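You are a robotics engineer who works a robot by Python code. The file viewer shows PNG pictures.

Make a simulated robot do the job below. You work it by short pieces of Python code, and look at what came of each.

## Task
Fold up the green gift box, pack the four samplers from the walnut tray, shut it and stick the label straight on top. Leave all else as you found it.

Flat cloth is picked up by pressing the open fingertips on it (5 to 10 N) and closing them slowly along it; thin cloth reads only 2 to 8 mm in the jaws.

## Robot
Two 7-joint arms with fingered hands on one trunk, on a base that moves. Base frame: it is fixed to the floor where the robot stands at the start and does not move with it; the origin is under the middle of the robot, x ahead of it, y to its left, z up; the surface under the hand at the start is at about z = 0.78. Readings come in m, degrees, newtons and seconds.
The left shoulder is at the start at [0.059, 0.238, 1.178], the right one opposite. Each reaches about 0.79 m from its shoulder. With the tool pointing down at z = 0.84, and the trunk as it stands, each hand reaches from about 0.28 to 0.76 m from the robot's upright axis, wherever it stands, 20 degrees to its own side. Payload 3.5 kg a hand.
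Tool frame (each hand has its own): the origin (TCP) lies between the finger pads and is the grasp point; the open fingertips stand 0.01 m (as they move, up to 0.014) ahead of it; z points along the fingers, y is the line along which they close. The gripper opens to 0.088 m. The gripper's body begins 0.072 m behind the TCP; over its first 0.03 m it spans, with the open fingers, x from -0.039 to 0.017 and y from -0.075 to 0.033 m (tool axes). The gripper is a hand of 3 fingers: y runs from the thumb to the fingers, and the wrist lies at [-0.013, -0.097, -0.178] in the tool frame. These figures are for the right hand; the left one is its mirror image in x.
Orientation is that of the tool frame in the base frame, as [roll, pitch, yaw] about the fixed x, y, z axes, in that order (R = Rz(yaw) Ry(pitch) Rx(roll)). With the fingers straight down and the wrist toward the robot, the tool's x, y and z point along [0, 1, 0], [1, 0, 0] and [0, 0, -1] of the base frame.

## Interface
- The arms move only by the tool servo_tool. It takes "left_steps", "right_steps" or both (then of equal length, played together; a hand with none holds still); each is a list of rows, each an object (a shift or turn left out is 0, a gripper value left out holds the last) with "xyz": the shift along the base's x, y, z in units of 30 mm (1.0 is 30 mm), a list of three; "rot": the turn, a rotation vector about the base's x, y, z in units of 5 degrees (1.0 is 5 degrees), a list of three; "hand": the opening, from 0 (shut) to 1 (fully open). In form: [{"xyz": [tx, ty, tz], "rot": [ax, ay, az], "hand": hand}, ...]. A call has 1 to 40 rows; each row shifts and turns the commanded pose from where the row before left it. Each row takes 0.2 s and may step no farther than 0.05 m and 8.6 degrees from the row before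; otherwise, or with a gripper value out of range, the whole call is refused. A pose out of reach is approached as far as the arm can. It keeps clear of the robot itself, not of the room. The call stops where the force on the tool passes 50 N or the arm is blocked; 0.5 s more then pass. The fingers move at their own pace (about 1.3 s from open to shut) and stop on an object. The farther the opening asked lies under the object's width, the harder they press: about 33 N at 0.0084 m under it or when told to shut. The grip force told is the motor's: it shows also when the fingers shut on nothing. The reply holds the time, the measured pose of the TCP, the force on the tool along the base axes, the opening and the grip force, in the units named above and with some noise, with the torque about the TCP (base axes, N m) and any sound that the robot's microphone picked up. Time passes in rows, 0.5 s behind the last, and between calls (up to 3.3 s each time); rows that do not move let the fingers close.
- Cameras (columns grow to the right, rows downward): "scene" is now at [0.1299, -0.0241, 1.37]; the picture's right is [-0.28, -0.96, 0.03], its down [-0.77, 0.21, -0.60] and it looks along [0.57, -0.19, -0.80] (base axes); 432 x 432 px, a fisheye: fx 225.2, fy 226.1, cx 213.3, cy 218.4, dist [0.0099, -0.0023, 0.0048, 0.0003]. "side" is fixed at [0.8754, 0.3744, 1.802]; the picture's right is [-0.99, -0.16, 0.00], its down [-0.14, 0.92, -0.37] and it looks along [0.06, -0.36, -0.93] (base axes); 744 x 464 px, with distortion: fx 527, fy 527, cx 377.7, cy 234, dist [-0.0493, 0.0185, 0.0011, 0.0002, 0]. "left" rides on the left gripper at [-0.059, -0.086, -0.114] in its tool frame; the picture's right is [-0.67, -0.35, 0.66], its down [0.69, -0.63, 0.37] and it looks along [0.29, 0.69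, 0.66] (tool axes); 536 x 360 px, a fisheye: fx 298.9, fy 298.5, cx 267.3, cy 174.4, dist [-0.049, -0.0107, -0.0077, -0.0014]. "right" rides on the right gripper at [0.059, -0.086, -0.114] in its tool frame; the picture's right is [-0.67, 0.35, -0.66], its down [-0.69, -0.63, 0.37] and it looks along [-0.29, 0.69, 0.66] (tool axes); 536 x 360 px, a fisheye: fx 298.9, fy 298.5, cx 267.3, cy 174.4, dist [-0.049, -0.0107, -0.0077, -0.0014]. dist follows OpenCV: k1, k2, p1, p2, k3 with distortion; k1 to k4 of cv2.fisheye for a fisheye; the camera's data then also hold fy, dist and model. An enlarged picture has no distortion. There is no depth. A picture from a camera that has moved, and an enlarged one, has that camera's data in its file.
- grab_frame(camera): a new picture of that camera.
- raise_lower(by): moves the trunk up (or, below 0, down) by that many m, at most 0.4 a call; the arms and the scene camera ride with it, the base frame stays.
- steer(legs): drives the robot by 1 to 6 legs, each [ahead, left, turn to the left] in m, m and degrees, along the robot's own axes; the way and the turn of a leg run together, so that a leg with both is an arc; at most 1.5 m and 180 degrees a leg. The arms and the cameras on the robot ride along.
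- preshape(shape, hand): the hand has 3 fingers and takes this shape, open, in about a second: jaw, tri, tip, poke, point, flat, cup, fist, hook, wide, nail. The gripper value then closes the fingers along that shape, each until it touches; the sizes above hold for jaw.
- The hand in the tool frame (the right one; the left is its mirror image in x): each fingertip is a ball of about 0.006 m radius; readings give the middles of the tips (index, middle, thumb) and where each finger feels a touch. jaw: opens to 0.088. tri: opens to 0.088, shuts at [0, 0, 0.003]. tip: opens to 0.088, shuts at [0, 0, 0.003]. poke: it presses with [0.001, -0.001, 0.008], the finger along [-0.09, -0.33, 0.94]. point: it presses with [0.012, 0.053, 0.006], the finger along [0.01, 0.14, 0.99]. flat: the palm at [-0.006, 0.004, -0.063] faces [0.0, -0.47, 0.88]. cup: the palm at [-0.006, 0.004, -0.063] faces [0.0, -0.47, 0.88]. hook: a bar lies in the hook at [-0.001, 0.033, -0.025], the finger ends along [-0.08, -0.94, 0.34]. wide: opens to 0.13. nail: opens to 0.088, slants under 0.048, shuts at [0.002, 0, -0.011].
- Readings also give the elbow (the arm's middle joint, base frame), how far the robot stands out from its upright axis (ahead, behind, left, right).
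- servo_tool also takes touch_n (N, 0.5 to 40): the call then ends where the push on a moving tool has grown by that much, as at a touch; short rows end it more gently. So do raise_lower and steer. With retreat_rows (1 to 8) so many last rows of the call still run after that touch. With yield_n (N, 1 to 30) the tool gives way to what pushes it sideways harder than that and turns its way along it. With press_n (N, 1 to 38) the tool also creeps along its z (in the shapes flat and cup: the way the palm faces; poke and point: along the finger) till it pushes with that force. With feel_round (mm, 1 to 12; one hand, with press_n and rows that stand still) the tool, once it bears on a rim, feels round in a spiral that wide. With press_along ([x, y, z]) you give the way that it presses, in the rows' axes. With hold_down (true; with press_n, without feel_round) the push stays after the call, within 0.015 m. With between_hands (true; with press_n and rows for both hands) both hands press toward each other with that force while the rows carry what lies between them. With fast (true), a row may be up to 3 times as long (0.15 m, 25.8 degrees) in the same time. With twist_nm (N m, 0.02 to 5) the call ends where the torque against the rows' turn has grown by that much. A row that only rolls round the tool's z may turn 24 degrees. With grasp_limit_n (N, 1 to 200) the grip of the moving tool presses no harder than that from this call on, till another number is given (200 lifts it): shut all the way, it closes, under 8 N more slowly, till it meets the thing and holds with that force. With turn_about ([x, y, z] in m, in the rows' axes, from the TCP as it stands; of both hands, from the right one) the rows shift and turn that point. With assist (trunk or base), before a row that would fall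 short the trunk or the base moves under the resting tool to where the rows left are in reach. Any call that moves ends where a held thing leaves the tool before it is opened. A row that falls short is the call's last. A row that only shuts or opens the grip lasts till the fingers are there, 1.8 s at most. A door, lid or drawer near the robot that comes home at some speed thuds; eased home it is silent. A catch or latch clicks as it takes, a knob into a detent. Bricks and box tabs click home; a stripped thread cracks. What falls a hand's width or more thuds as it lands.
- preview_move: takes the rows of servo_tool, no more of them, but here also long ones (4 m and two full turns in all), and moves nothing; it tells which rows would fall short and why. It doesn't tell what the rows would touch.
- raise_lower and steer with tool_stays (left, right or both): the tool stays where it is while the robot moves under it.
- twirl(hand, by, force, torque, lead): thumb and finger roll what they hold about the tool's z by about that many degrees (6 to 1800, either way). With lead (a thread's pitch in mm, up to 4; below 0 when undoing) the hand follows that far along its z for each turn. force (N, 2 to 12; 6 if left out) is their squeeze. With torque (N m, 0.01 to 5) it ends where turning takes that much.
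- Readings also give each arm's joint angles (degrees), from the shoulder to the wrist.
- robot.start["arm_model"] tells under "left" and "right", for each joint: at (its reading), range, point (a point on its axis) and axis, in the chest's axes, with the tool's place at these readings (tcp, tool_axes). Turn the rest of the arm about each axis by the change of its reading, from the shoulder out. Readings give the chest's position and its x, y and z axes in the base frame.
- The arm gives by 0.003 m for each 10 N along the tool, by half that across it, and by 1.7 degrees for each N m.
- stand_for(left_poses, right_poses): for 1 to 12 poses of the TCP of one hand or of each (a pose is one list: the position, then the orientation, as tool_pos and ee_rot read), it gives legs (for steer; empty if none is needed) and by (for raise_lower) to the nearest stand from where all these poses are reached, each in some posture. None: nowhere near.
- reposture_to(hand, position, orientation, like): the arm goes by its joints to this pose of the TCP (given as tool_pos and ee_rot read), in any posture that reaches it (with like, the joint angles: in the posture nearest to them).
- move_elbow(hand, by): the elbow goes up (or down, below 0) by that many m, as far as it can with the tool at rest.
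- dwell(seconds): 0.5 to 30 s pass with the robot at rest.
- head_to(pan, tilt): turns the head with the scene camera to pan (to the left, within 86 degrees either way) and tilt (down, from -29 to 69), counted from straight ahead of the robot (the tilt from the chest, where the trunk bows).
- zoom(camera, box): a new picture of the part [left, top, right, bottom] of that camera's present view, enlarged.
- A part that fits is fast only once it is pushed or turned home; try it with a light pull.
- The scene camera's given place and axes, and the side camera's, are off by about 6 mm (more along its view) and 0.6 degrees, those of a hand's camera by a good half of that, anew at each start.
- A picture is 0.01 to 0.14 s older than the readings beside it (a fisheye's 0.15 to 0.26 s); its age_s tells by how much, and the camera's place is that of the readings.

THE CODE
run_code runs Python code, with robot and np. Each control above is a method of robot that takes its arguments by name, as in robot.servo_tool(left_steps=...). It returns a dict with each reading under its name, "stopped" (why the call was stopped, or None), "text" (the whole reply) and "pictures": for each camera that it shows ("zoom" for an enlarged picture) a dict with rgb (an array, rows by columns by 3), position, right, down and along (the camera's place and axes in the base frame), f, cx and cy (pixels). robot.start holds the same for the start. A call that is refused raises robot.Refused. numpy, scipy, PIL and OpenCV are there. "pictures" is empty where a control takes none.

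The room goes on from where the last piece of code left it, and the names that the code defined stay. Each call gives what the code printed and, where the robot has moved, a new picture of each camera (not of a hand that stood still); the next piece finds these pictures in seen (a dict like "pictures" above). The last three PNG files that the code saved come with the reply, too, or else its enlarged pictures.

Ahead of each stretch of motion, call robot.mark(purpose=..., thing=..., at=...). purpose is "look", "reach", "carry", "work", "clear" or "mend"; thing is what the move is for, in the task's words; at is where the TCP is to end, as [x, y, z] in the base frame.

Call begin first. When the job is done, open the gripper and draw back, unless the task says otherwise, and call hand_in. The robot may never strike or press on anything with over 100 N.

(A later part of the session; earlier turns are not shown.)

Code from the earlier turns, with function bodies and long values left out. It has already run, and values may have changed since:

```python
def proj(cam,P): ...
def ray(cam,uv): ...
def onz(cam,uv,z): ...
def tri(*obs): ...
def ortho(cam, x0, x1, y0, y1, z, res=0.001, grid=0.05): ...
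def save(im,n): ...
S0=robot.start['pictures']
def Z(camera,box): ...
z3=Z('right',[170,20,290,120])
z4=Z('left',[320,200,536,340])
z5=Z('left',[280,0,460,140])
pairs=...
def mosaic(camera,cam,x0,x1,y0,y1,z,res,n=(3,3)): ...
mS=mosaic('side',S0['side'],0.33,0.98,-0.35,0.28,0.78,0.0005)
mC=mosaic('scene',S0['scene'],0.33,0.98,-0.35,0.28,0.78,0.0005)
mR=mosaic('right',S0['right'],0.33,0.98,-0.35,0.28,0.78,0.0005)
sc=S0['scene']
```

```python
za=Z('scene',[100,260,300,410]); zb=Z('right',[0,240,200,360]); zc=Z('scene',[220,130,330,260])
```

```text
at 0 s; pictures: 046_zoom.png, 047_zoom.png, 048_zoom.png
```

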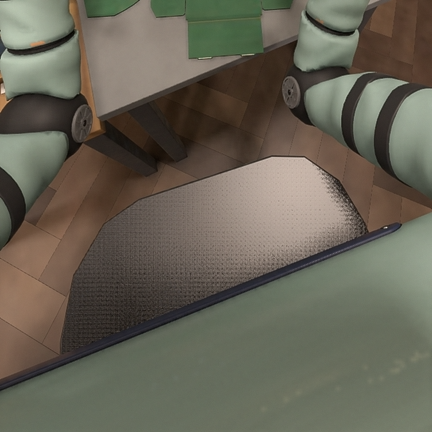

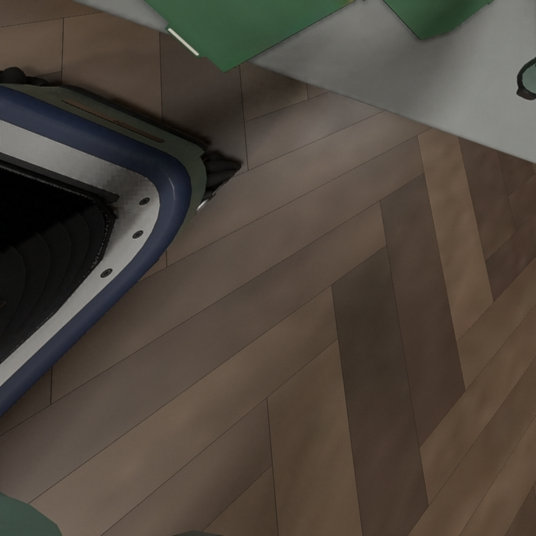

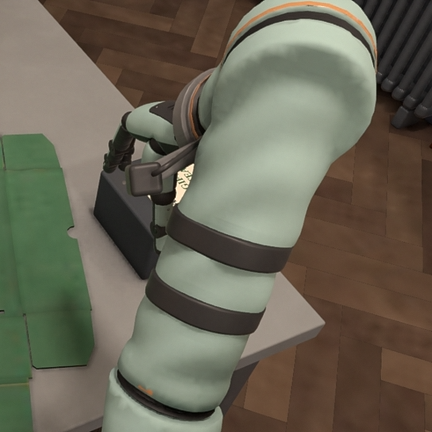

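```python
from scipy.spatial.transform import Rotation as Rot
for z in (0.1,0.2,0.3): print(z,onz(zb,(190,175),z).round(3),onz(zb,(0,85),z).round(3),onz(zb,(0,415),z).round(3))
print('wheel',onz(zb,(240,165),0.03).round(3))
print('leg foot',onz(za,(180,160),0).round(3),onz(za,(145,175),0).round(3))
print('table corner',onz(zc,(325,323),0.78).round(3), onz(z4,(317,470),0.78).round(3))
zl=Z('side',[490,40,610,150])
zr=Z('right',[190,160,350,300])
# dispenser: bottom & top corners (near, +y side)
b=onz(zr,(85,360),0.78); print('disp bottom near',b)
for z in (0.85,0.86,0.87,0.88,0.89): print(z,onz(zr,(188,335),z).round(3),onz(zr,(272,88),z).round(3))
print(onz(zr,(170,140),0.78))
AM=robot.start['arm_model']
def fk(side,q,chest_p,chest_A):
    m=AM[side]; T=np.eye(4); pts=[]
    for i in range(7):
        a=np.array(m['axis'][i]);a=a/np.linalg.norm(a);p=np.array(m['point'][i])
        pts.append(T[:3,:3]@p+T[:3,3])
        R=Rot.from_rotvec(a*np.radians(q[i]-m['at'][i])).as_matrix()
        Ti=np.eye(4);Ti[:3,:3]=R;Ti[:3,3]=p-R@p; T=T@Ti
    C=np.array(chest_A).T
    p=T[:3,:3]@np.array(m['tcp'])+T[:3,3]; R=T[:3,:3]@np.array(m['tool_axes']).T
    return C@p+chest_p, C@R, [C@x+chest_p for x in pts]
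st=robot.start
for s in ('left','right'):
    p,R,pts=fk(s,st[s+'_joint angles'],np.array(st['chest position']),st['chest axes']); print(p,st[s+'_tool_pos'],np.round(pts,3))
```

```text
0.1 [ 0.194 -0.129  0.1  ] [0.206 0.164 0.1  ] [-0.045 -0.195  0.1  ]
0.2 [ 0.212 -0.135  0.2  ] [0.223 0.129 0.2  ] [-0.003 -0.194  0.2  ]
0.3 [ 0.231 -0.141  0.3  ] [0.24  0.094 0.3  ] [ 0.039 -0.194  0.3  ]
wheel [ 0.217 -0.178  0.03 ]
leg foot [0.367 0.124 0.   ] [0.355 0.249 0.   ]
table corner [ 0.425 -0.499  0.78 ] [0.333 0.167 0.78 ]
disp bottom near [ 0.53754323 -0.32220019  0.78      ]
0.85 [ 0.535 -0.323  0.85 ] [ 0.654 -0.307  0.85 ]
0.86 [ 0.529 -0.318  0.86 ] [ 0.643 -0.302  0.86 ]
0.87 [ 0.523 -0.312  0.87 ] [ 0.633 -0.297  0.87 ]
0.88 [ 0.517 -0.307  0.88 ] [ 0.622 -0.293  0.88 ]
0.89 [ 0.511 -0.302  0.89 ] [ 0.612 -0.288  0.89 ]
[ 0.65068197 -0.30379557  0.78      ]
[0.56101925 0.11712612 1.00648961] [0.5645, 0.1181, 1.0043] [[0.042 0.173 1.172]
 [0.058 0.238 1.177]
 [0.115 0.216 1.111]
 [0.27  0.161 0.975]
 [0.347 0.146 1.03 ]
 [0.464 0.13  1.184]
 [0.497 0.13  1.14 ]]
[ 0.46411144 -0.24520062  0.99781664] [0.4678, -0.2445, 0.9956] [[ 0.042 -0.173  1.172]
 [ 0.056 -0.239  1.175]
 [ 0.101 -0.214  1.101]
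 [ 0.231 -0.161  0.941]
 [ 0.293 -0.191  1.009]
 [ 0.367 -0.258  1.175]
 [ 0.4   -0.258  1.132]]
at 0 s; pictures: 049_zoom.png, 050_zoom.png
```

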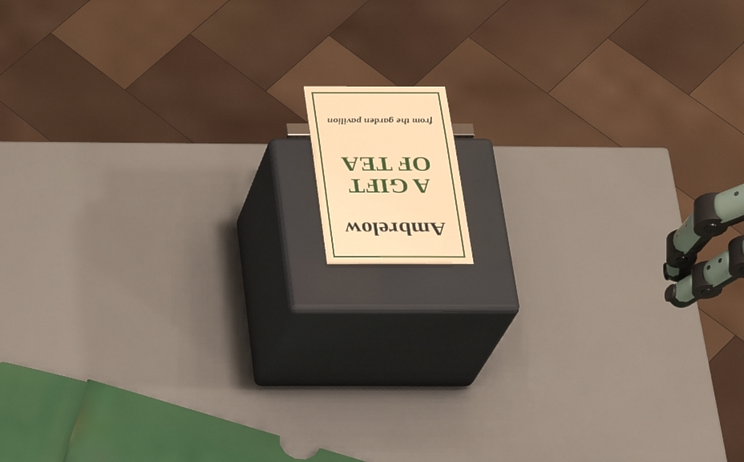

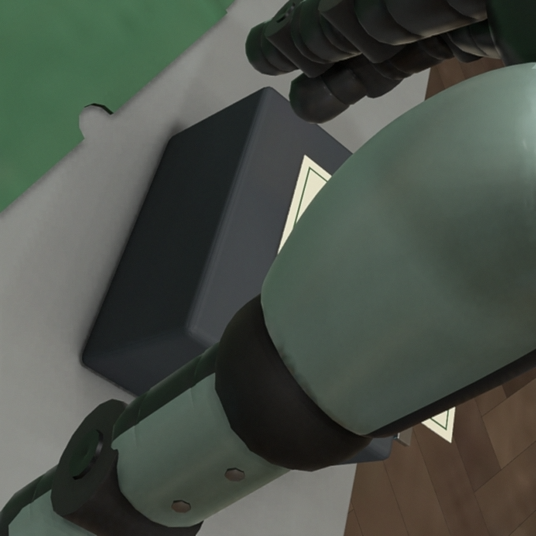

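```python
zs=Z('side',[80,100,370,230]); zc=Z('scene',[125,55,225,155]); zr=Z('right',[270,0,330,70])
pTL,e=tri((zs,(45,124)),(zc,(129,95))); print('far top',pTL,e)
pTN,e=tri((zs,(672,141)),(zc,(207,212))); print('near top?',pTN,e)
pB,e=tri((zs,(702,157)),(zc,(323,377))); print('near bottom',pB,e)
print(onz(zs,(702,157),0.782),onz(zs,(192,341),0.782),onz(zs,(691,355),0.782))
```

```text
far top [ 1.43598544 -0.05004709  1.03204596] [0.005443837536499495, 0.005443837536499473]
near top? [ 1.01380717 -0.10574612  1.02701628] [0.005889432218302274, 0.005889432218302327]
near bottom [ 1.02883418 -0.24837108  0.77797822] [0.0072870724537838945, 0.0072870724537838286]
[ 1.02993356 -0.25434927  0.782     ] [ 1.42364206 -0.00962574  0.782     ] [ 1.00570539 -0.06248322  0.782     ]
at 0 s; pictures: 051_zoom.png, 052_zoom.png, 053_zoom.png
```

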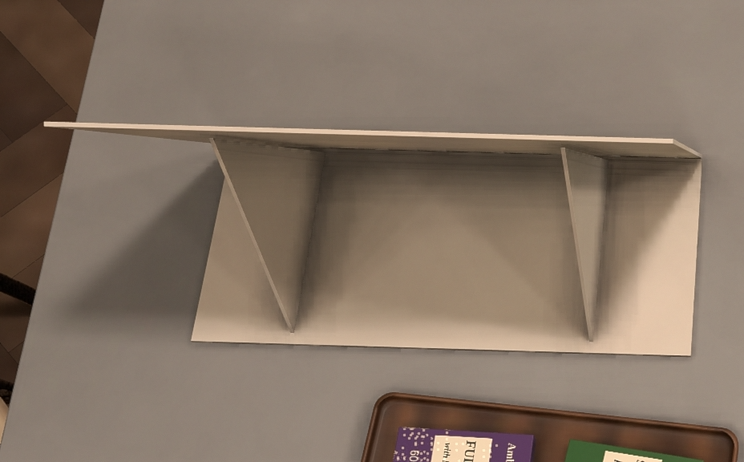

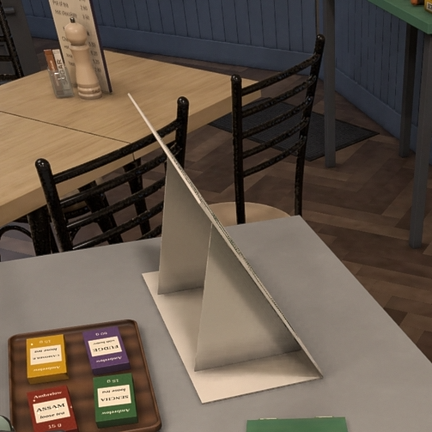

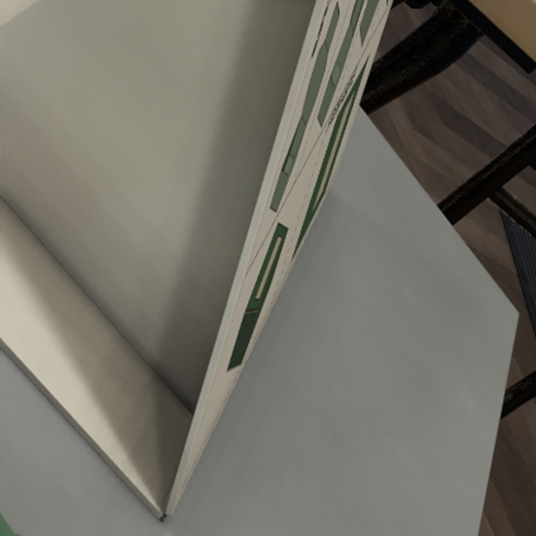

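```python
zt=Z('side',[190,210,390,350]); zl=Z('left',[200,25,320,145]); zc=Z('scene',[100,115,155,170])
```

```text
at 0 s; pictures: 054_zoom.png, 055_zoom.png, 056_zoom.png
```

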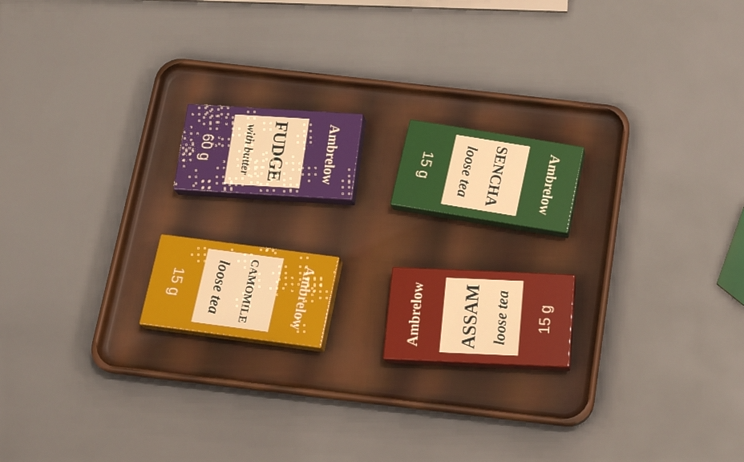

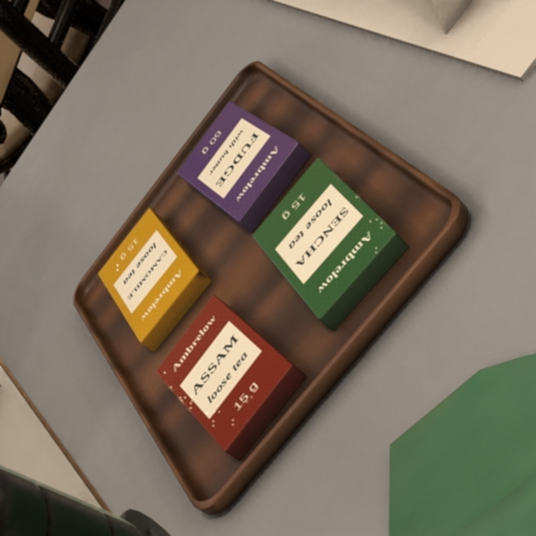

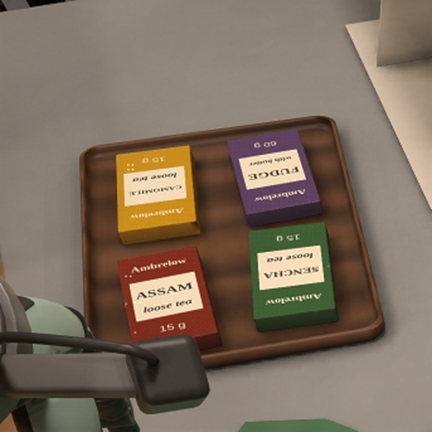

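```python
from scipy.optimize import least_squares
def mpx(px,z=0.78): return np.array([0.33+px[0]*0.0005,0.28-px[1]*0.0005,z])
# matching features: side mosaic px, right mosaic px
feat=[((446,635),(453,596)),((918,724),(921,685)),((857,1036),(863,994)),((387,946),(393,903)),((1240,800),(1248,763)),((1187,1082),(1193,1042)),((64,870),(72,828)),((360,1100),(364,1054)),((827,1188),(830,1145)),((1079,632),(1088,595)),((401,225),(408,185)),((381,328),(387,292)),((223,1037),(230,993)),((976,1181),(979,1138))]
side0=S0['side']
UV=np.array([proj(side0,mpx(a))[0] for a,b in feat])
def lift(p,cam,z): 
    o=np.array(cam['position']); return o+(p-o)*(z-o[2])/(p[2]-o[2])
PW=np.array([lift(mpx(b),S0['right'],0.7825) for a,b in feat])
extraUV=[proj(side0,onz(zs,(702,157),0.782))[0],proj(side0,onz(zs,(691,355),0.782))[0]]
extraP=[[1.031,-0.2356,0.7807],[1.0012,-0.0465,0.7843]]
def corr(cam,x):
    R=Rot.from_rotvec(x[:3]).as_matrix(); c=dict(cam)
    c['position']=np.array(cam['position'])+x[3:6]
    for k in('right','down','along'): c[k]=R@np.array(cam[k])
    return c
def res(x):
    c=corr(side0,x); return np.r_[(proj(c,np.vstack([PW,extraP]))-np.vstack([UV,extraUV])).ravel()/0.6,x[:3]/0.01,x[3:]/0.007]
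o=least_squares(res,np.zeros(6)); XS=o.x; print(np.degrees(XS[:3]),XS[3:],np.abs(o.fun[:-6]).max())
def SC(cam): return corr(cam,XS)
zts=SC(zt)
samp={'green':[((584,147),(398,233)),((569,232),(320,320)),((391,205),(253,235)),((411,121),(318,158))],
'red':[((575,275),(293,366)),((571,366),(227,449)),((384,358),(158,369)),((392,267),(213,295))],
'purple':[((363,114),(299,143)),((354,199),(237,220)),((174,189),(178,172)),((187,104),(229,101))],
'yellow':[((340,257),(199,268)),((321,350),(141,343)),((139,326),(98,275)),((161,235),(149,208))]}
SAMP={}
for k,v in samp.items():
    ps=[tri((zts,a),(zl,b)) for a,b in v]; P=np.array([p for p,e in ps]); SAMP[k]=P
    d=(P[2]+P[3]-P[0]-P[1])/2
    print(k,P.round(3).tolist(),np.round([e[0] for p,e in ps],4),'c',P.mean(0).round(4),'L',np.linalg.norm(d).round(4),'W',np.linalg.norm((P[1]+P[2]-P[0]-P[3])/2).round(4),'ang',np.degrees(np.arctan2(d[1],d[0])).round(1))
for uv in [(165,60),(630,108),(590,425),(92,368)]: print(onz(zts,uv,0.795).round(3))
for uv in [(120,71),(622,75),(675,366),(55,360)]: print(onz(SC(side0),uv,0.78).round(3))
for yaw in (90,130,180):
    for k in ('yellow','red'):
        c=SAMP[k].mean(0); c[2]=0.8
        print(k,yaw,robot.stand_for(right_poses=[[*c,180,0,yaw]]), robot.stand_for(left_poses=[[*c,180,0,yaw]]))
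```

```text
[ 0.67187448 -0.07984567 -0.18888408] [-0.00079781  0.00235448 -0.00048519] 2.657041018181398
green [[0.977, 0.046, 0.793], [0.977, 0.102, 0.794], [1.087, 0.101, 0.793], [1.086, 0.046, 0.793]] [0.0004 0.     0.0007 0.0004] c [1.0319 0.0738 0.793 ] L 0.1097 W 0.0552 ang -0.4
red [[0.969, 0.127, 0.793], [0.962, 0.181, 0.794], [1.072, 0.193, 0.792], [1.078, 0.139, 0.793]] [0.0002 0.0011 0.0011 0.    ] c [1.0204 0.1602 0.7929] L 0.1104 W 0.0541 ang 6.2
purple [[1.117, 0.046, 0.792], [1.11, 0.101, 0.795], [1.221, 0.111, 0.792], [1.227, 0.057, 0.792]] [0.0002 0.0002 0.0002 0.0002] c [1.1685 0.0789 0.7928] L 0.1109 W 0.0552 ang 5.1
yellow [[1.111, 0.137, 0.793], [1.11, 0.194, 0.792], [1.22, 0.197, 0.791], [1.221, 0.141, 0.792]] [0.0008 0.0008 0.0003 0.    ] c [1.1656 0.1673 0.7921] L 0.1104 W 0.0565 ang 1.6
[1.247 0.031 0.795]
[0.953 0.018 0.795]
[0.945 0.215 0.795]
[1.24  0.226 0.795]
[ 1.614 -0.331  0.78 ]
[ 0.424 -0.499  0.78 ]
[0.333 0.172 0.78 ]
[1.516 0.343 0.78 ]
yellow 90 {'stopped': None, 'text': 'legs: None\nby: None', 'legs': None, 'by': None, 'pictures': {}} {'stopped': None, 'text': 'legs: [[0.975, -0.6, 0.0], [0.0, 0.0, 15.0]]\nby: -0.1', 'legs': [[0.975, -0.6, 0.0], [0.0, 0.0, 15.0]], 'by': -0.1, 'pictures': {}}
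red 90 {'stopped': None, 'text': 'legs: [[0.15, -0.15, 0.0], [0.0, 0.0, 90.0]]\nby: -0.2', 'legs': [[0.15, -0.15, 0.0], [0.0, 0.0, 90.0]], 'by': -0.2, 'pictures': {}} {'stopped': None, 'text': 'legs: [[0.15, 0.0, 0.0], [0.0, 0.0, -60.0]]\nby: -0.1', 'legs': [[0.15, 0.0, 0.0], [0.0, 0.0, -60.0]], 'by': -0.1, 'pictures': {}}
yellow 130 {'stopped': None, 'text': 'legs: None\nby: None', 'legs': None, 'by': None, 'pictures': {}} {'stopped': None, 'text': 'legs: [[0.975, -0.6, 0.0], [0.0, 0.0, 15.0]]\nby: -0.1', 'legs': [[0.975, -0.6, 0.0], [0.0, 0.0, 15.0]], 'by': -0.1, 'pictures': {}}
red 130 {'stopped': None, 'text': 'legs: None\nby: None', 'legs': None, 'by': None, 'pictures': {}} {'stopped': None, 'text': 'legs: [[0.9, -0.6, 0.0], [0.0, 0.0, 15.0]]\nby: -0.1', 'legs': [[0.9, -0.6, 0.0], [0.0, 0.0, 15.0]], 'by': -0.1, 'pictures': {}}
yellow 180 {'stopped': None, 'text': 'legs: [[1.05, -0.525, 0.0], [0.0, 0.0, 90.0]]\nby: -0.1', 'legs': [[1.05, -0.525, 0.0], [0.0, 0.0, 90.0]], 'by': -0.1, 'pictures': {}} {'stopped': None, 'text': 'legs: [[0.975, -0.6, 0.0]]\nby: -0.1', 'legs': [[0.975, -0.6, 0.0]], 'by': -0.1, 'pictures': {}}
red 180 {'stopped': None, 'text': 'legs: [[0.975, -0.6, 0.0], [0.0, 0.0, 90.0]]\nby: -0.2', 'legs': [[0.975, -0.6, 0.0], [0.0, 0.0, 90.0]], 'by': -0.2, 'pictures': {}} {'stopped': None, 'text': 'legs: [[0.975, -0.6, 0.0]]\nby: -0.1', 'legs': [[0.975, -0.6, 0.0]], 'by': -0.1, 'pictures': {}}
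at 0 s; pictures: scene, side
```

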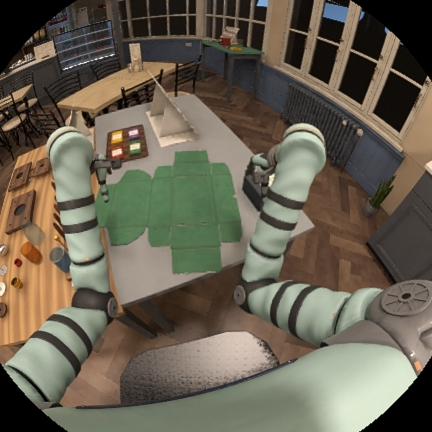

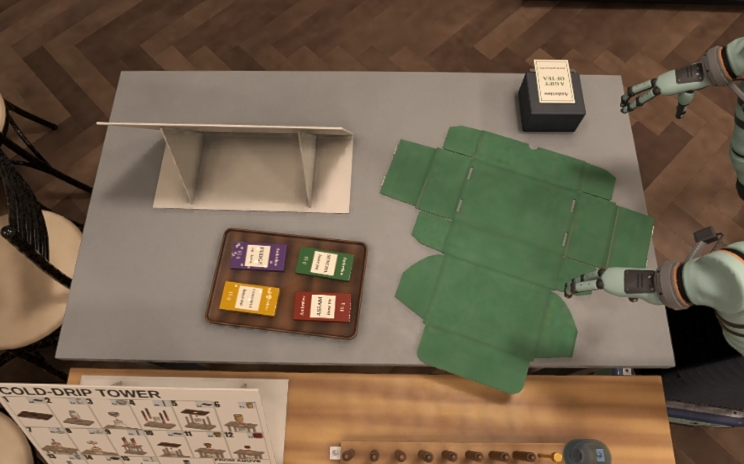

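```python
# box frame from hand-camera features
c4=np.array([lift(mpx(b),S0['right'],0.7825) for b in [(453,596),(921,685),(863,994),(393,903)]])
print(c4.round(4)); BC=c4.mean(0); d=(c4[1]+c4[2]-c4[0]-c4[3])/2; BA=np.arctan2(d[1],d[0]); print(BC,np.degrees(BA),np.linalg.norm(d),np.linalg.norm((c4[0]+c4[1]-c4[2]-c4[3])/2))
TZ=0.780
def Bp(u,v,w=0.): return np.array([BC[0]+u*np.cos(BA)-v*np.sin(BA),BC[1]+u*np.sin(BA)+v*np.cos(BA),TZ+w])
def Bi(p): d=np.array(p[:2])-BC[:2]; return np.array([d[0]*np.cos(BA)+d[1]*np.sin(BA),-d[0]*np.sin(BA)+d[1]*np.cos(BA),p[2]-TZ])
def Bd(u,v,w=0.): return Bp(u,v,w)-Bp(0,0,0)
R0=np.array([[0,1,0],[1,0,0],[0,0,-1.]]).T
def Rt(az,tilt=0,roll=0):
    # az: heading of tool y (deg, base); tilt>0: fingers swing forward; roll about heading axis
    return Rot.from_euler('z',az,degrees=True).as_matrix()@Rot.from_euler('x',roll,degrees=True).as_matrix()@Rot.from_euler('y',-tilt,degrees=True).as_matrix()@R0
def eul(R): return Rot.from_matrix(R).as_euler('xyz',degrees=True)
def pose6(p,R): return [float(x) for x in (*p,*eul(R))]
# side-mosaic outline in box coordinates
sideC=SC(side0)
def sp(px): return Bi(onz(sideC,proj(side0,mpx(px))[0],0.7825))[:2].round(4)
for n,px in dict(bl=(446,635),br=(918,724),fr=(857,1036),fl=(387,946),fwL=(360,1100),fwR=(827,1188),earFL=(223,1037),earFL2=(246,928),earFLtop=(268,1073),earFR=(976,1181),inL=(64,870),inR=(1187,1082),inR2=(1240,800),otL=(226,914),otR=(1021,1064),otR2=(1078,753),spR=(1066,760),lidL=(493,481),lidR=(930,564),bwL=(478,481),bwR=(944,567),lidFL=(549,187),lidFR=(985,268),tuck=(800,87),tuckL=(580,90),dustL1=(401,225),dustL2=(381,328),dustR1=(1110,358),dustR2=(1090,464),earBR=(1079,632),slot1=(893,797),slot2=(863,959),slot3=(440,711)).items(): print(n,sp(px),end='; ')
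A=np.degrees(BA)
print()
for nm,kw in dict(
 fw=dict(right_poses=[pose6(Bp(-0.1,-0.14,0.01),Rt(A+90,10)),pose6(Bp(-0.1,-0.03,0.07),Rt(A+90,10))],left_poses=[pose6(Bp(-0.05,0.04,0.01),Rt(A-20))]),
 lid90=dict(left_poses=[pose6(Bp(-0.07,0.36,0.01),Rt(A-90,15))]),
 lid45=dict(left_poses=[pose6(Bp(-0.09,0.36,0.01),Rt(A-45,15))]),
 lid0=dict(left_poses=[pose6(Bp(-0.09,0.36,0.01),Rt(A,15))]),
 ).items():
    print(nm,robot.stand_for(**kw)['text'].replace('\n',' '))
print(tri((z4,(268,412)),(SC(S0['side']),(661,376))))
```

```text
[[ 0.5552 -0.0193  0.7825]
 [ 0.7874 -0.0634  0.7825]
 [ 0.7586 -0.2168  0.7825]
 [ 0.5254 -0.1716  0.7825]]
[ 0.65663903 -0.11778278  0.7825    ] -10.862869756127216 0.2369625796657365 0.15560745482745564
bl [-0.1186  0.0779]; br [0.1197 0.078 ]; fr [ 0.1186 -0.0785]; fl [-0.1183 -0.0779]; fwL [-0.1172 -0.1547]; fwR [ 0.1179 -0.1546]; earFL [-0.1896 -0.1368]; earFL2 [-0.1886 -0.0821]; earFLtop [-0.1644 -0.1501]; earFR [ 0.1897 -0.1376]; inL [-0.2826 -0.0707]; inR [ 0.2833 -0.0706]; inR2 [0.2835 0.0707]; otL [-0.1996 -0.0772]; otR [ 0.2009 -0.077 ]; otR2 [0.2003 0.0786]; spR [0.1951 0.0741]; lidL [-0.11   0.157]; lidR [0.1108 0.1568]; bwL [-0.1173  0.1556]; bwR [0.1179 0.1566]; lidFL [-0.1101  0.3052]; lidFR [0.1104 0.3058]; tuck [0.0032 0.377 ]; tuckL [-0.104   0.3553]; dustL1 [-0.1789  0.273 ]; dustL2 [-0.179   0.2211]; dustR1 [0.1798 0.2735]; dustR2 [0.1797 0.22  ]; earBR [0.1897 0.1374]; slot1 [0.1142 0.0404]; slot2 [ 0.1144 -0.0407]; slot3 [-0.1144  0.0406]; 
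fw legs: [] by: -0.2
lid90 legs: [[0.075, 0.075, 0.0]] by: -0.2
lid45 legs: [] by: -0.2
lid0 legs: [] by: -0.1
(array([0.33808411, 0.18730232, 0.73798283]), [0.0008455978421157853, 0.0008455978421157896])
at 0 s; pictures: scene, side
```

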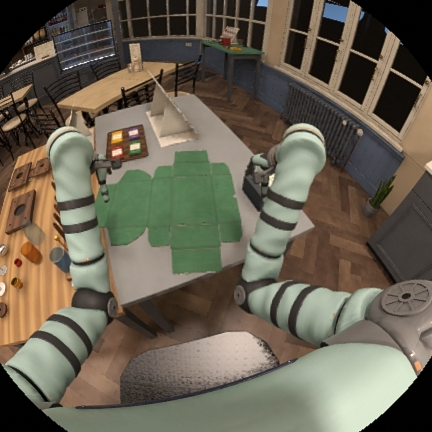

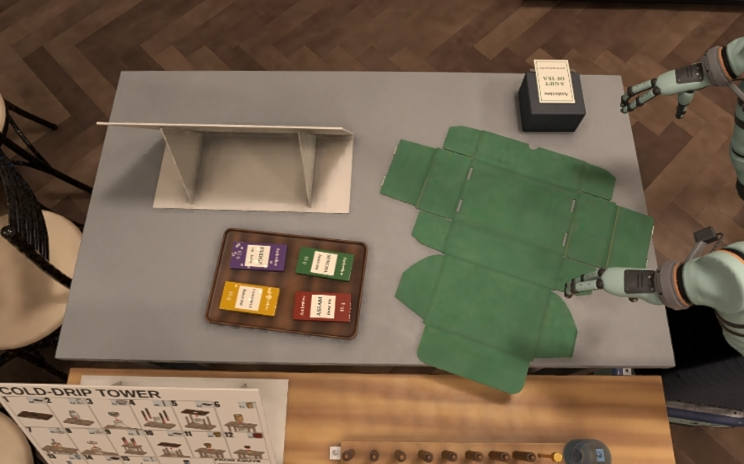

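```python
def ik(side,p,R,q0,chest_p,chest_A,wq=0.002):
    rg=np.array(AM[side]['range'],float); q0=np.clip(np.array(q0,float),rg[:,0]+1.01,rg[:,1]-1.01)
    def f(q):
        pp,RR,pts=fk(side,q,chest_p,chest_A)
        return np.r_[(pp-p)*100,Rot.from_matrix(RR@R.T).as_rotvec()*20,(q-q0)*wq]
    o=least_squares(f,q0,bounds=(rg[:,0]+1,rg[:,1]-1),max_nfev=60)
    return o.x,np.linalg.norm(o.fun[:3])/100,np.degrees(np.linalg.norm(o.fun[3:6])/20),fk(side,o.x,chest_p,chest_A)[2]
CUR=dict(robot.start)
def chest(r=None):
    r=r or CUR; return np.array(r['chest position']),np.array(r['chest axes'])
def rows_to(p0,Ra,way,smax=0.04,amax=7.5):
    # way: list of (p,R,hand or None[,n]); straight pieces
    rows=[]; p=np.array(p0,float); R=Ra
    for wp in way:
        p1,R1,h=np.array(wp[0],float),wp[1] if wp[1] is not None else R,wp[2]
        rv=Rot.from_matrix(R1@R.T).as_rotvec(degrees=True)
        n=max(1,int(np.ceil(max(np.linalg.norm(p1-p)/smax,np.linalg.norm(rv)/amax)-1e-9)),wp[3] if len(wp)>3 else 1)
        for i in range(n):
            row={'xyz':((p1-p)/n/0.03).tolist(),'rot':(rv/n/5).tolist()}
            if h is not None: row['hand']=float(h)
            rows.append(row)
        p,R=p1,R1
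    return rows
def cur(side,r=None):
    r=r or CUR; return np.array(r[side+'_tool_pos']),Rot.from_euler('xyz',r[side+'_ee_rot'],degrees=True).as_matrix()
tests=[('right',Bp(-0.1,-0.14,0.01),Rt(A+90,10)),('right',Bp(-0.1,-0.14,0.01),Rt(A+70,10)),('right',Bp(-0.1,-0.03,0.07),Rt(A+90,10)),('left',Bp(-0.05,0.04,0.01),Rt(A-20)),('left',Bp(-0.09,0.36,0.01),Rt(A-45,15)),('left',Bp(-0.09,0.36,0.01),Rt(A,15))]
for s,p,R in tests:
    for dz in (0,-0.1,-0.2):
        cp,cA=chest(); q,e,a,pts=ik(s,p,R,CUR[s+'_joint angles'],cp+[0,0,dz],cA); print(s,p.round(3),dz,q.round(0),round(e,3),round(a,1),'elbow',pts[3].round(2))
    print(robot.preview_move(**{s+'_steps':rows_to(*cur(s),[(p,R,None)])})['text'])
```

```text
right [ 0.532 -0.236  0.79 ] 0 [  45.    3.   42.   63.   76. -132.  -48.] 0.0 0.0 elbow [ 0.26 -0.25  0.95]
right [ 0.532 -0.236  0.79 ] -0.1 [  49.    3.   41.   77.  104. -163.  -12.] 0.0 0.0 elbow [ 0.28 -0.24  0.87]
right [ 0.532 -0.236  0.79 ] -0.2 [  50.   18.   23.   82.  128. -161.   10.] 0.0 0.0 elbow [ 0.29 -0.3   0.79]
every row is in reach
right fingertips at the last pose, as now bent (base frame): [[0.535, -0.189, 0.798], [0.549, -0.19, 0.797], [0.521, -0.286, 0.782]]
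right [ 0.532 -0.236  0.79 ] 0 [  37.   -1.   38.   78.   69. -116.  -40.] 0.0 0.0 elbow [ 0.22 -0.23  0.92]
right [ 0.532 -0.236  0.79 ] -0.1 [  44.   -3.   42.   90.   81. -142.  -16.] 0.0 0.0 elbow [ 0.25 -0.21  0.84]
right [ 0.532 -0.236  0.79 ] -0.2 [  49.    6.   33.   96.  108. -160.   17.] 0.0 0.0 elbow [ 0.28 -0.25  0.77]
every row is in reach
right fingertips at the last pose, as now bent (base frame): [[0.551, -0.193, 0.798], [0.564, -0.199, 0.797], [0.505, -0.279, 0.782]]
right [ 0.553 -0.128  0.85 ] 0 [  49.   -6.   33.   71.   74. -130.  -35.] 0.0 0.0 elbow [ 0.27 -0.19  0.96]
right [ 0.553 -0.128  0.85 ] -0.1 [  58.   -8.   38.   80.   91. -158.   -7.] 0.0 0.0 elbow [ 0.29 -0.17  0.9 ]
right [ 0.553 -0.128  0.85 ] -0.2 [  62.    6.   21.   82.  118. -161.   19.] 0.0 0.0 elbow [ 0.32 -0.23  0.83]
every row is in reach
right fingertips at the last pose, as now bent (base frame): [[0.556, -0.08, 0.858], [0.57, -0.081, 0.858], [0.542, -0.177, 0.842]]
left [ 0.615 -0.069  0.79 ] 0 [ 62. -10. -12.  35.  26. -57.  15.] 0.0 0.0 elbow [0.29 0.13 1.02]
left [ 0.615 -0.069  0.79 ] -0.1 [ 62.  -9.  -9.  54.  31. -82.  24.] 0.0 0.0 elbow [0.29 0.13 0.92]
left [ 0.615 -0.069  0.79 ] -0.2 [ 70. -10.  -3.  61.  37. -99.  30.] 0.0 0.0 elbow [0.31 0.12 0.85]
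every row is in reach
left fingertips at the last pose, as now bent (base frame): [[0.654, -0.099, 0.789], [0.662, -0.087, 0.788], [0.571, -0.044, 0.79]]
left [0.636 0.253 0.79 ] 0 [ 55.  16.  35.  32.  67. -86. -62.] 0.0 0.0 elbow [0.3  0.29 1.01]
left [0.636 0.253 0.79 ] -0.1 [  55.   13.   35.   56.   72. -107.  -38.] 0.0 0.0 elbow [0.3  0.28 0.9 ]
left [0.636 0.253 0.79 ] -0.2 [  61.   14.   37.   64.   78. -123.  -20.] 0.0 0.0 elbow [0.32 0.27 0.83]
every row is in reach
left fingertips at the last pose, as now bent (base frame): [[0.658, 0.21, 0.802], [0.67, 0.217, 0.801], [0.608, 0.292, 0.777]]
left [0.636 0.253 0.79 ] 0 [ 33.  13.   5.  72.  37. -55.   2.] 0.0 0.0 elbow [0.21 0.29 0.92]
left [0.636 0.253 0.79 ] -0.1 [ 37.  12.  11.  85.  40. -77.  10.] 0.0 0.0 elbow [0.23 0.28 0.83]
left [0.636 0.253 0.79 ] -0.2 [ 46.  12.  16.  92.  45. -98.  19.] 0.0 0.0 elbow [0.27 0.27 0.77]
every row is in reach
left fingertips at the last pose, as now bent (base frame): [[0.681, 0.238, 0.802], [0.685, 0.252, 0.801], [0.588, 0.261, 0.777]]
at 0 s; pictures: scene, side
```

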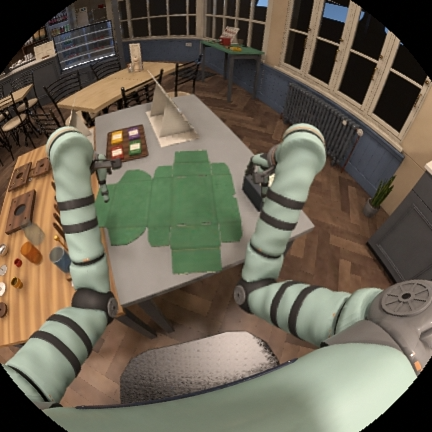

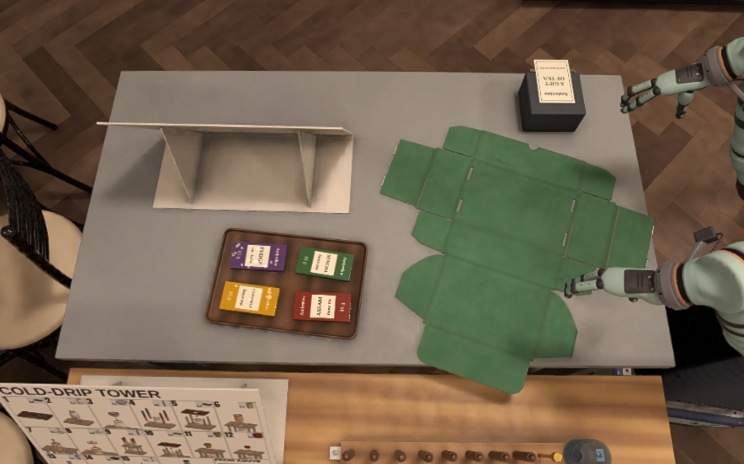

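```python
def chk(s,p,R,q0=None,r=None):
    cp,cA=chest(r); q,e,a,pts=ik(s,p,R,q0 if q0 is not None else (r or CUR)[s+'_joint angles'],cp,cA); 
    print(s,np.round(p,3),q.round(0),'err',round(e,3),round(a,1),'elbow',pts[3].round(2),'wrist',pts[5].round(2)); return q
for u,v,az,t in [(-0.02,0.03,-50,10),(-0.02,0.03,-50,20),(-0.04,0.04,-50,20),(0.0,0.04,-40,25),(-0.05,0.04,-60,20)]:
    chk('left',Bp(u,v,0.01),Rt(A+az,t))
```

```text
left [ 0.643 -0.085  0.79 ] [ 73.  -6. -13.  11.  74. -43. -52.] err 0.017 3.2 elbow [0.32 0.13 1.07] wrist [0.57 0.04 0.95]
left [ 0.643 -0.085  0.79 ] [ 70.  -5. -13.  11.  90. -40. -69.] err 0.012 2.1 elbow [0.32 0.14 1.05] wrist [0.56 0.06 0.93]
left [ 0.625 -0.071  0.79 ] [ 64.  -9.  19.  22.  58. -52. -64.] err 0.0 0.0 elbow [0.3  0.15 1.02] wrist [0.56 0.07 0.92]
left [ 0.664 -0.078  0.79 ] [ 68.  -5. -11.  11.  94. -30. -75.] err 0.012 1.7 elbow [0.32 0.14 1.05] wrist [0.56 0.06 0.91]
left [ 0.615 -0.069  0.79 ] [ 69.  -4.   7.  11.  79. -56. -74.] err 0.005 1.0 elbow [0.32 0.16 1.05] wrist [0.57 0.08 0.93]
at 0 s; pictures: none, as the robot has not moved
```

```python
def up(r,show=('left','right')):
    global CUR
    CUR={**CUR,**{k:v for k,v in r.items() if k not in('pictures','text')}}
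    print('t',r.get('time_s'),'stopped:',r.get('stopped'))
    known=set(robot.start.keys())
    for k,v in r.items():
        if k not in known and k not in('pictures','text'): print('  ',k,':',v)
    for s in show:
        if s+'_tool_pos' in r: print('  ',s,r[s+'_tool_pos'],'box',Bi(r[s+'_tool_pos']).round(4),'rot',r[s+'_ee_rot'],'F',r[s+'_force'],'open',r[s+'_opening'],'grip',r[s+'_grip_force'],'q',r[s+'_joint angles'])
    return r
robot.mark(purpose='reach',thing='green gift box (front wall)',at=Bp(-0.1,-0.14,0.04).tolist())
r=up(robot.raise_lower(by=-0.06)); print(r['chest position'],r['chest axes'])
r=up(robot.preshape(shape='nail',hand='right')); print(r['text'])
```

```text
t 1.3 stopped: None
   left [0.5654, 0.1175, 0.9439] box [-0.1339  0.2139  0.1639] rot [-179.8, 0.1, 90.1] F [-1.2, -0.2, 0.6] open 0.0876 grip 0.1 q [55.1, 13.4, -11.5, 106.5, 66.3, -143.9, 85.3]
   right [0.4721, -0.2435, 0.917] box [-0.1575 -0.1582  0.137 ] rot [-178.0, -0.1, 90.0] F [-0.7, -1.2, 0.0] open 0.0875 grip 0.1 q [44.7, -14.0, 27.1, 130.5, 56.6, -164.4, 49.0]
[0.0293, 0.0008, 1.113] [[0.9826, 0.0, -0.1857], [0.0, 1.0, -0.0002], [0.1857, 0.0002, 0.9826]]
t 2.2 stopped: None
   left [0.5648, 0.117, 0.9451] box [-0.1344  0.2133  0.1651] rot [-179.7, 0.0, 90.2] F [0.2, 0.0, 0.5] open 0.0876 grip 0.1 q [55.1, 13.4, -11.5, 106.4, 66.3, -143.7, 85.1]
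   right [0.4727, -0.2447, 0.9161] box [-0.1567 -0.1593  0.1361] rot [-177.9, -0.1, 90.0] F [-0.2, -0.2, 0.0] open 0.0878 grip 0.1 q [44.5, -13.8, 26.8, 130.3, 56.5, -164.1, 49.0]
time_s: 2.2
left_tool_pos: [0.5648, 0.117, 0.9451]
left_ee_rot: [-179.7, 0.0, 90.2]
left_force: [0.2, 0.0, 0.5]
left_wrist_torque: [0.01, -0.02, 0.01]
left_opening: 0.0876
left_grip_force: 0.1
left_shape: jaw
left_fingertips: [[-0.0052, 0.0485, 0.0021], [0.0092, 0.0499, 0.003], [0.0002, -0.0501, 0.0015]]
left_joint angles: [55.1, 13.4, -11.5, 106.4, 66.3, -143.7, 85.1]
left_elbow: [0.3117, 0.2557, 0.9172]
right_tool_pos: [0.4727, -0.2447, 0.9161]
right_ee_rot: [-177.9, -0.1, 90.0]
right_force: [-0.2, -0.2, 0.0]
right_wrist_torque: [0.01, -0.03, 0.02]
right_opening: 0.0878
right_grip_force: 0.1
right_shape: nail
right_fingertips: [[0.0017, 0.0489, 0.0017], [-0.0079, -0.0029, -0.035], [0.0004, -0.0507, 0.0015]]
right_joint angles: [44.5, -13.8, 26.8, 130.3, 56.5, -164.1, 49.0]
right_elbow: [0.241, -0.1521, 0.8727]
trunk travel left (down, up): [-0.192, 0.263]
robot x, y, heading: [-0.003, -0.0056, -0.0]
stands out: [0.629, 0.23, 0.318, 0.316]
chest position: [0.0292, 0.0006, 1.113]
chest axes: [[0.9826, 0.0, -0.1857], [0.0, 1.0, 0.0], [0.1857, 0.0, 0.9826]]
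head pan, tilt: [-16.5, 46.9]
at 2 s; pictures: scene, right, left, side
```

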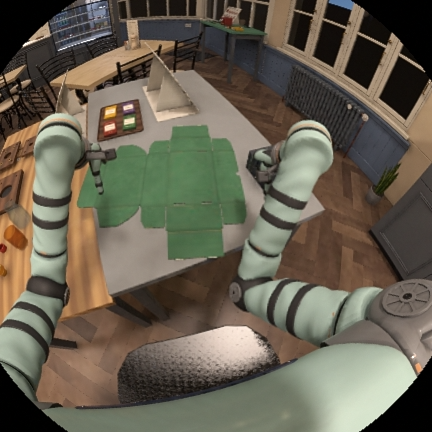

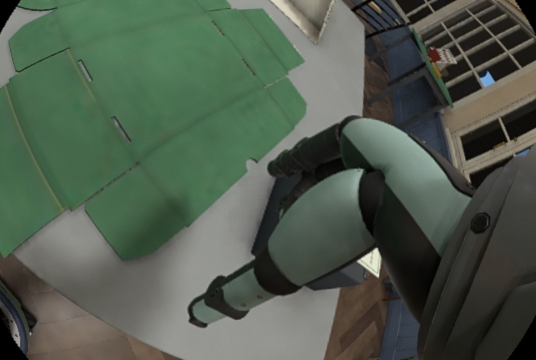

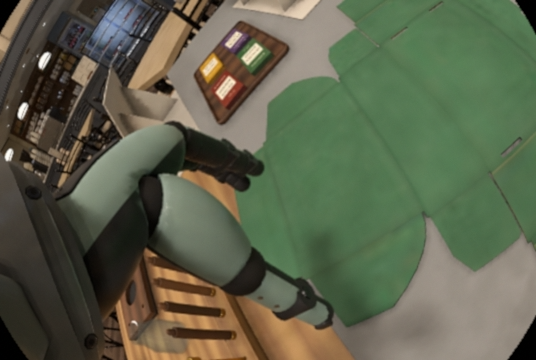

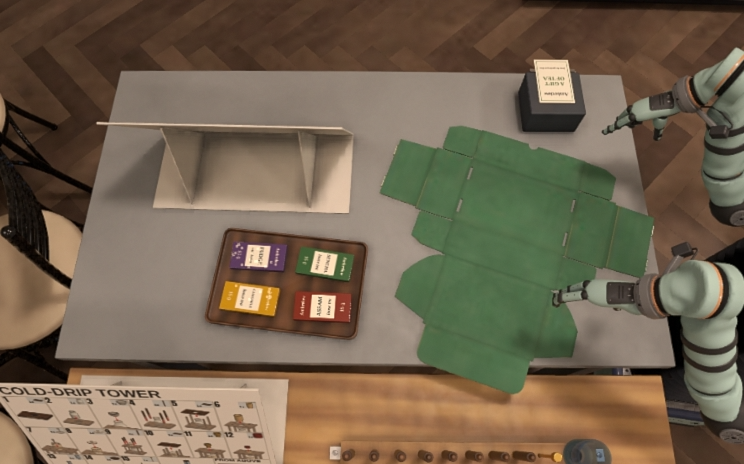

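```python
from scipy.spatial.transform import Slerp
def dense(side,way,smax,amax):
    p,R=cur(side); P=[p];RR=[R];H=[None];T=[0.]
    for wp in way:
        p1=np.array(wp[0],float) if wp[0] is not None else P[-1]; R1=wp[1] if wp[1] is not None else RR[-1]
        a=np.degrees(Rot.from_matrix(R1@RR[-1].T).magnitude())
        dt=max(np.linalg.norm(p1-P[-1])/smax,a/amax,wp[3] if len(wp)>3 else 0,1e-3)
        P.append(p1);RR.append(R1);H.append(wp[2]);T.append(T[-1]+dt)
    return np.array(P),RR,H,np.array(T)
def mkrows(P,RR,H,T,n):
    ts=np.linspace(0,T[-1],n+1); ts[-1]=T[-1]
    ps=np.stack([np.interp(ts,T,P[:,i]) for i in range(3)],1); rs=Slerp(T,Rot.from_matrix(np.array(RR)))(ts)
    rows=[]
    for i in range(n):
        row={'xyz':((ps[i+1]-ps[i])/0.03).tolist(),'rot':((rs[i+1]*rs[i].inv()).as_rotvec(degrees=True)/5).tolist()}
        k=min(np.searchsorted(T,(ts[i]+ts[i+1])/2),len(T)-1)
        if H[k] is not None: row['hand']=float(H[k])
        rows.append(row)
    return rows
def plan(left=None,right=None,smax=0.035,amax=7.5):
    D={s:dense(s,w,smax,amax) for s,w in(('left',left),('right',right)) if w}
    n=int(np.ceil(max(d[3][-1] for d in D.values())-1e-6))
    return {s+'_steps':mkrows(*d,max(n,1)) for s,d in D.items()}
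def pv(left=None,right=None,**k):
    t=robot.preview_move(**plan(left,right,**k))['text']; print(t); return t.startswith('every row is in reach')
def go(left=None,right=None,smax=0.035,amax=7.5,still=0,check=True,**kw):
    st=plan(left,right,smax,amax)
    if check:
        t=robot.preview_move(**st)['text']
        if 'every row is in reach' not in t: print('NOT MOVED:',t); raise RuntimeError('out of reach')
    for k in st: st[k]+= [{}]*still
    return up(robot.servo_tool(**st,**kw),[k[:-6] for k in st])
RL=Rt(A-50,15); RRf=Rt(A+90,10)
chk('left',Bp(-0.02,0.03,0.01),RL); chk('right',Bp(-0.095,-0.14,0.01),RRf)
robot.mark(purpose='reach',thing='green gift box (base and front wall)',at=Bp(-0.095,-0.14,0.03).tolist())
r=go(left=[(Bp(-0.02,0.03,0.025),RL,0)],right=[(Bp(-0.095,-0.14,0.03),RRf,0.45)])
print(r['right_fingertips'],r['left_fingertips'])
z1=Z('right',[200,170,330,280])
```

```text
left [ 0.643 -0.085  0.79 ] [ 65.  -1. -13.  44.  65. -61. -28.] err 0.0 0.0 elbow [0.33 0.17 0.95] wrist [0.59 0.04 0.94]
right [ 0.537 -0.237  0.79 ] [  51.    0.   46.   79.   99. -163.  -18.] err 0.0 0.0 elbow [ 0.28 -0.22  0.89] wrist [ 0.53 -0.36  0.95]
t 5.7 stopped: None
   left joints allow a turn about the tool's z of : [20.0, -100.0]
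   right joints allow a turn about the tool's z of : [100.0, -200.0]
   left [0.6422, -0.0835, 0.8053] box [-0.0206  0.0309  0.0253] rot [164.8, -0.1, 29.1] F [-0.3, 0.3, -1.1] open 0.0001 grip 7.7 q [66.6, 7.1, -30.2, 50.2, 75.8, -56.1, -19.5]
   right [0.5349, -0.2378, 0.8125] box [-0.0969 -0.1408  0.0325] rot [170.0, 0.2, 169.0] F [0.5, 0.1, -0.4] open 0.0396 grip 0.1 q [41.0, 16.2, 20.8, 83.1, 108.1, -137.7, -18.6]
[[0.0011, 0.0248, -0.0103], [-0.0076, -0.0029, -0.0387], [0.0017, -0.0256, -0.0124]] [[-0.0049, 0.0001, 0.0027], [0.009, 0.0017, 0.0039], [0.0001, -0.0078, 0.0025]]
at 6 s; pictures: scene, right, left, side, 087_zoom.png
```

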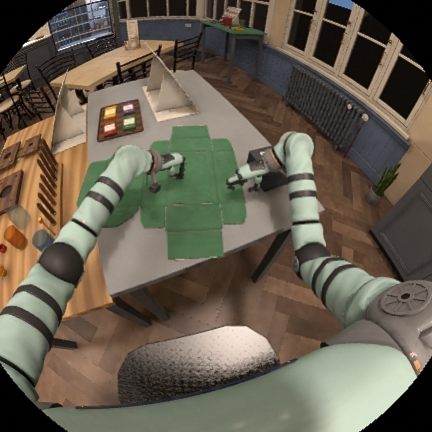

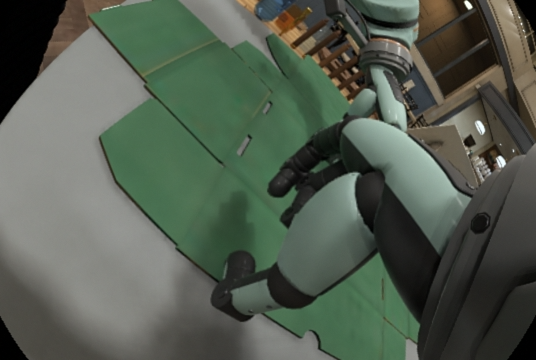

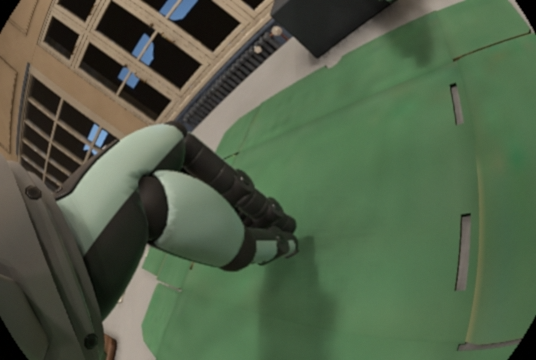

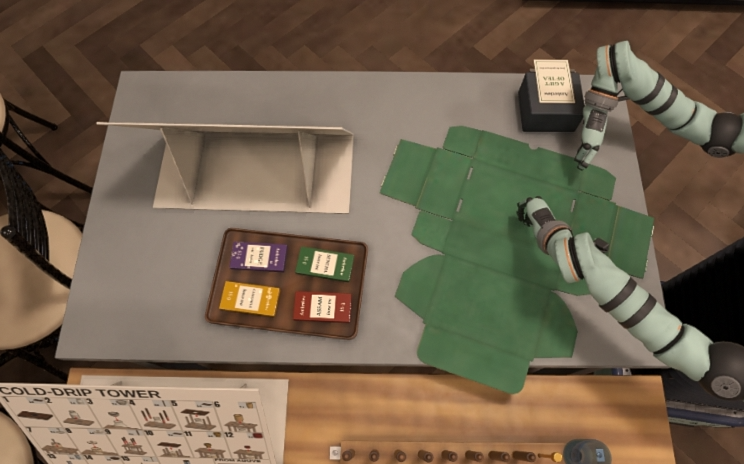

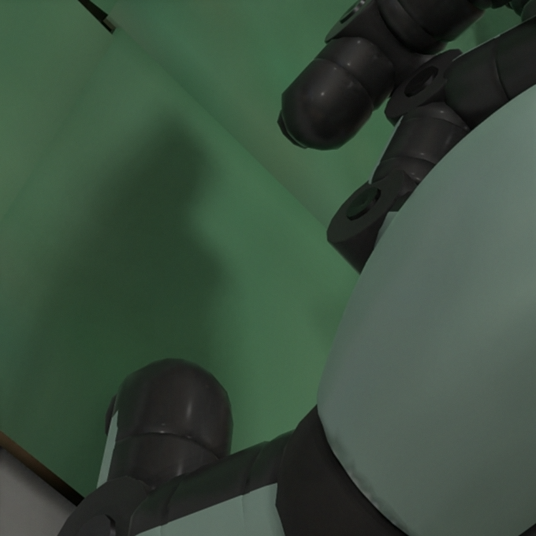

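```python
z1=Z('right',[195,235,285,325]); z2=Z('scene',[222,158,272,208]); z3=Z('left',[330,0,440,80])
def tool2w(side,pt,r=None):
    p,R=cur(side,r); return p+R@np.array(pt)
th=tool2w('right',CUR['right_fingertips'][2]); print(Bi(th), proj(z1,th),proj(z2,th))
print(seen['right']['position'],seen['scene']['position'])
```

```text
[-0.09873185 -0.16816956  0.04026024] [[354.81934525 144.53981456]] [[229.02704417 260.99151447]]
[ 0.4558 -0.329   0.9081] [ 0.1666 -0.025   1.298 ]
at 6 s; pictures: 089_zoom.png, 090_zoom.png, 091_zoom.png
```

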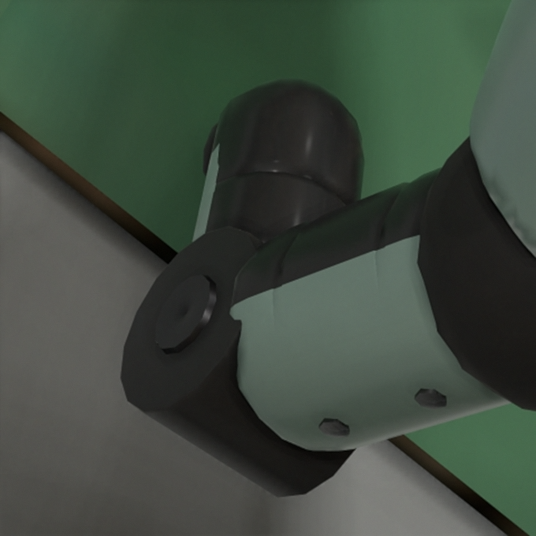

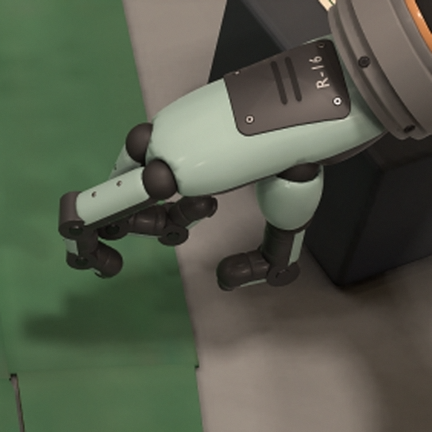

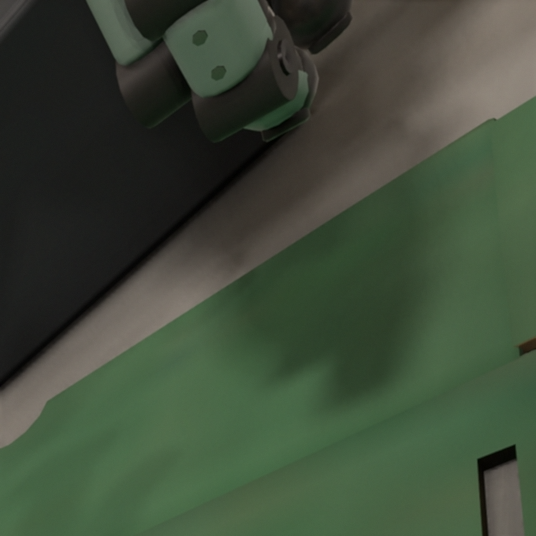

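```python
def intool(side,cam,uv,x):
    p,R=cur(side); o,w=ray(cam,uv); o=R.T@(o-p); w=R.T@w; return o+w*(x-o[0])/w[0]
print('tip',intool('right',z1,(292,150),0.0017).round(4),'piv',intool('right',z1,(183,312),0.0017+0.0085).round(4), z1['f'])
print('tip',intool('right',z2,(231,271),0.0017).round(4),'piv',intool('right',z2,(284,276),0.0017+0.0085).round(4),'nail',intool('right',z2,(220,288),0.0017+0.003).round(4))
print('idx tip',intool('right',z2,(110,262),0.0011).round(4),'idx dip',intool('right',z2,(76,263),0.0011+0.008).round(4),'pip',intool('right',z2,(70,230),0.0011+0.008).round(4),'mcp',intool('right',z2,(160,180),0.005).round(4),'mid',intool('right',z2,(206,207),-0.0076).round(4))
print('edge R cam',Bi(onz(z1,(0,112),0.7825)),Bi(onz(z1,(536,520),0.7825)))
print('edge L cam',Bi(onz(z3,(495,120),0.7825)),Bi(onz(z3,(48,402),0.7825)))
print('edge scene',Bi(onz(z2,(197,367),0.7825)),Bi(onz(z2,(132,20),0.7825)))
```

```text
tip [ 0.0017 -0.0242 -0.0024] piv [ 0.0102 -0.0466 -0.0141] 1446.0
tip [ 0.0017 -0.0286 -0.0067] piv [ 0.0102 -0.0457 -0.0159] nail [ 0.0047 -0.0261  0.0005]
idx tip [ 0.0011  0.0213 -0.0055] idx dip [ 0.0091  0.0382 -0.0124] pip [ 0.0091  0.0458 -0.0303] mcp [ 0.005   0.0187 -0.0562] mid [-0.0076 -0.0106 -0.0315]
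edge R cam [-0.11533189 -0.16200939  0.0025    ] [-0.0325871  -0.15986705  0.0025    ]
edge L cam [-0.11514216 -0.15501406  0.0025    ] [-0.00892949 -0.15545332  0.0025    ]
edge scene [-0.12166011 -0.15803997  0.0025    ] [ 0.08188808 -0.16237382  0.0025    ]
at 6 s; pictures: none, as the robot has not moved
```

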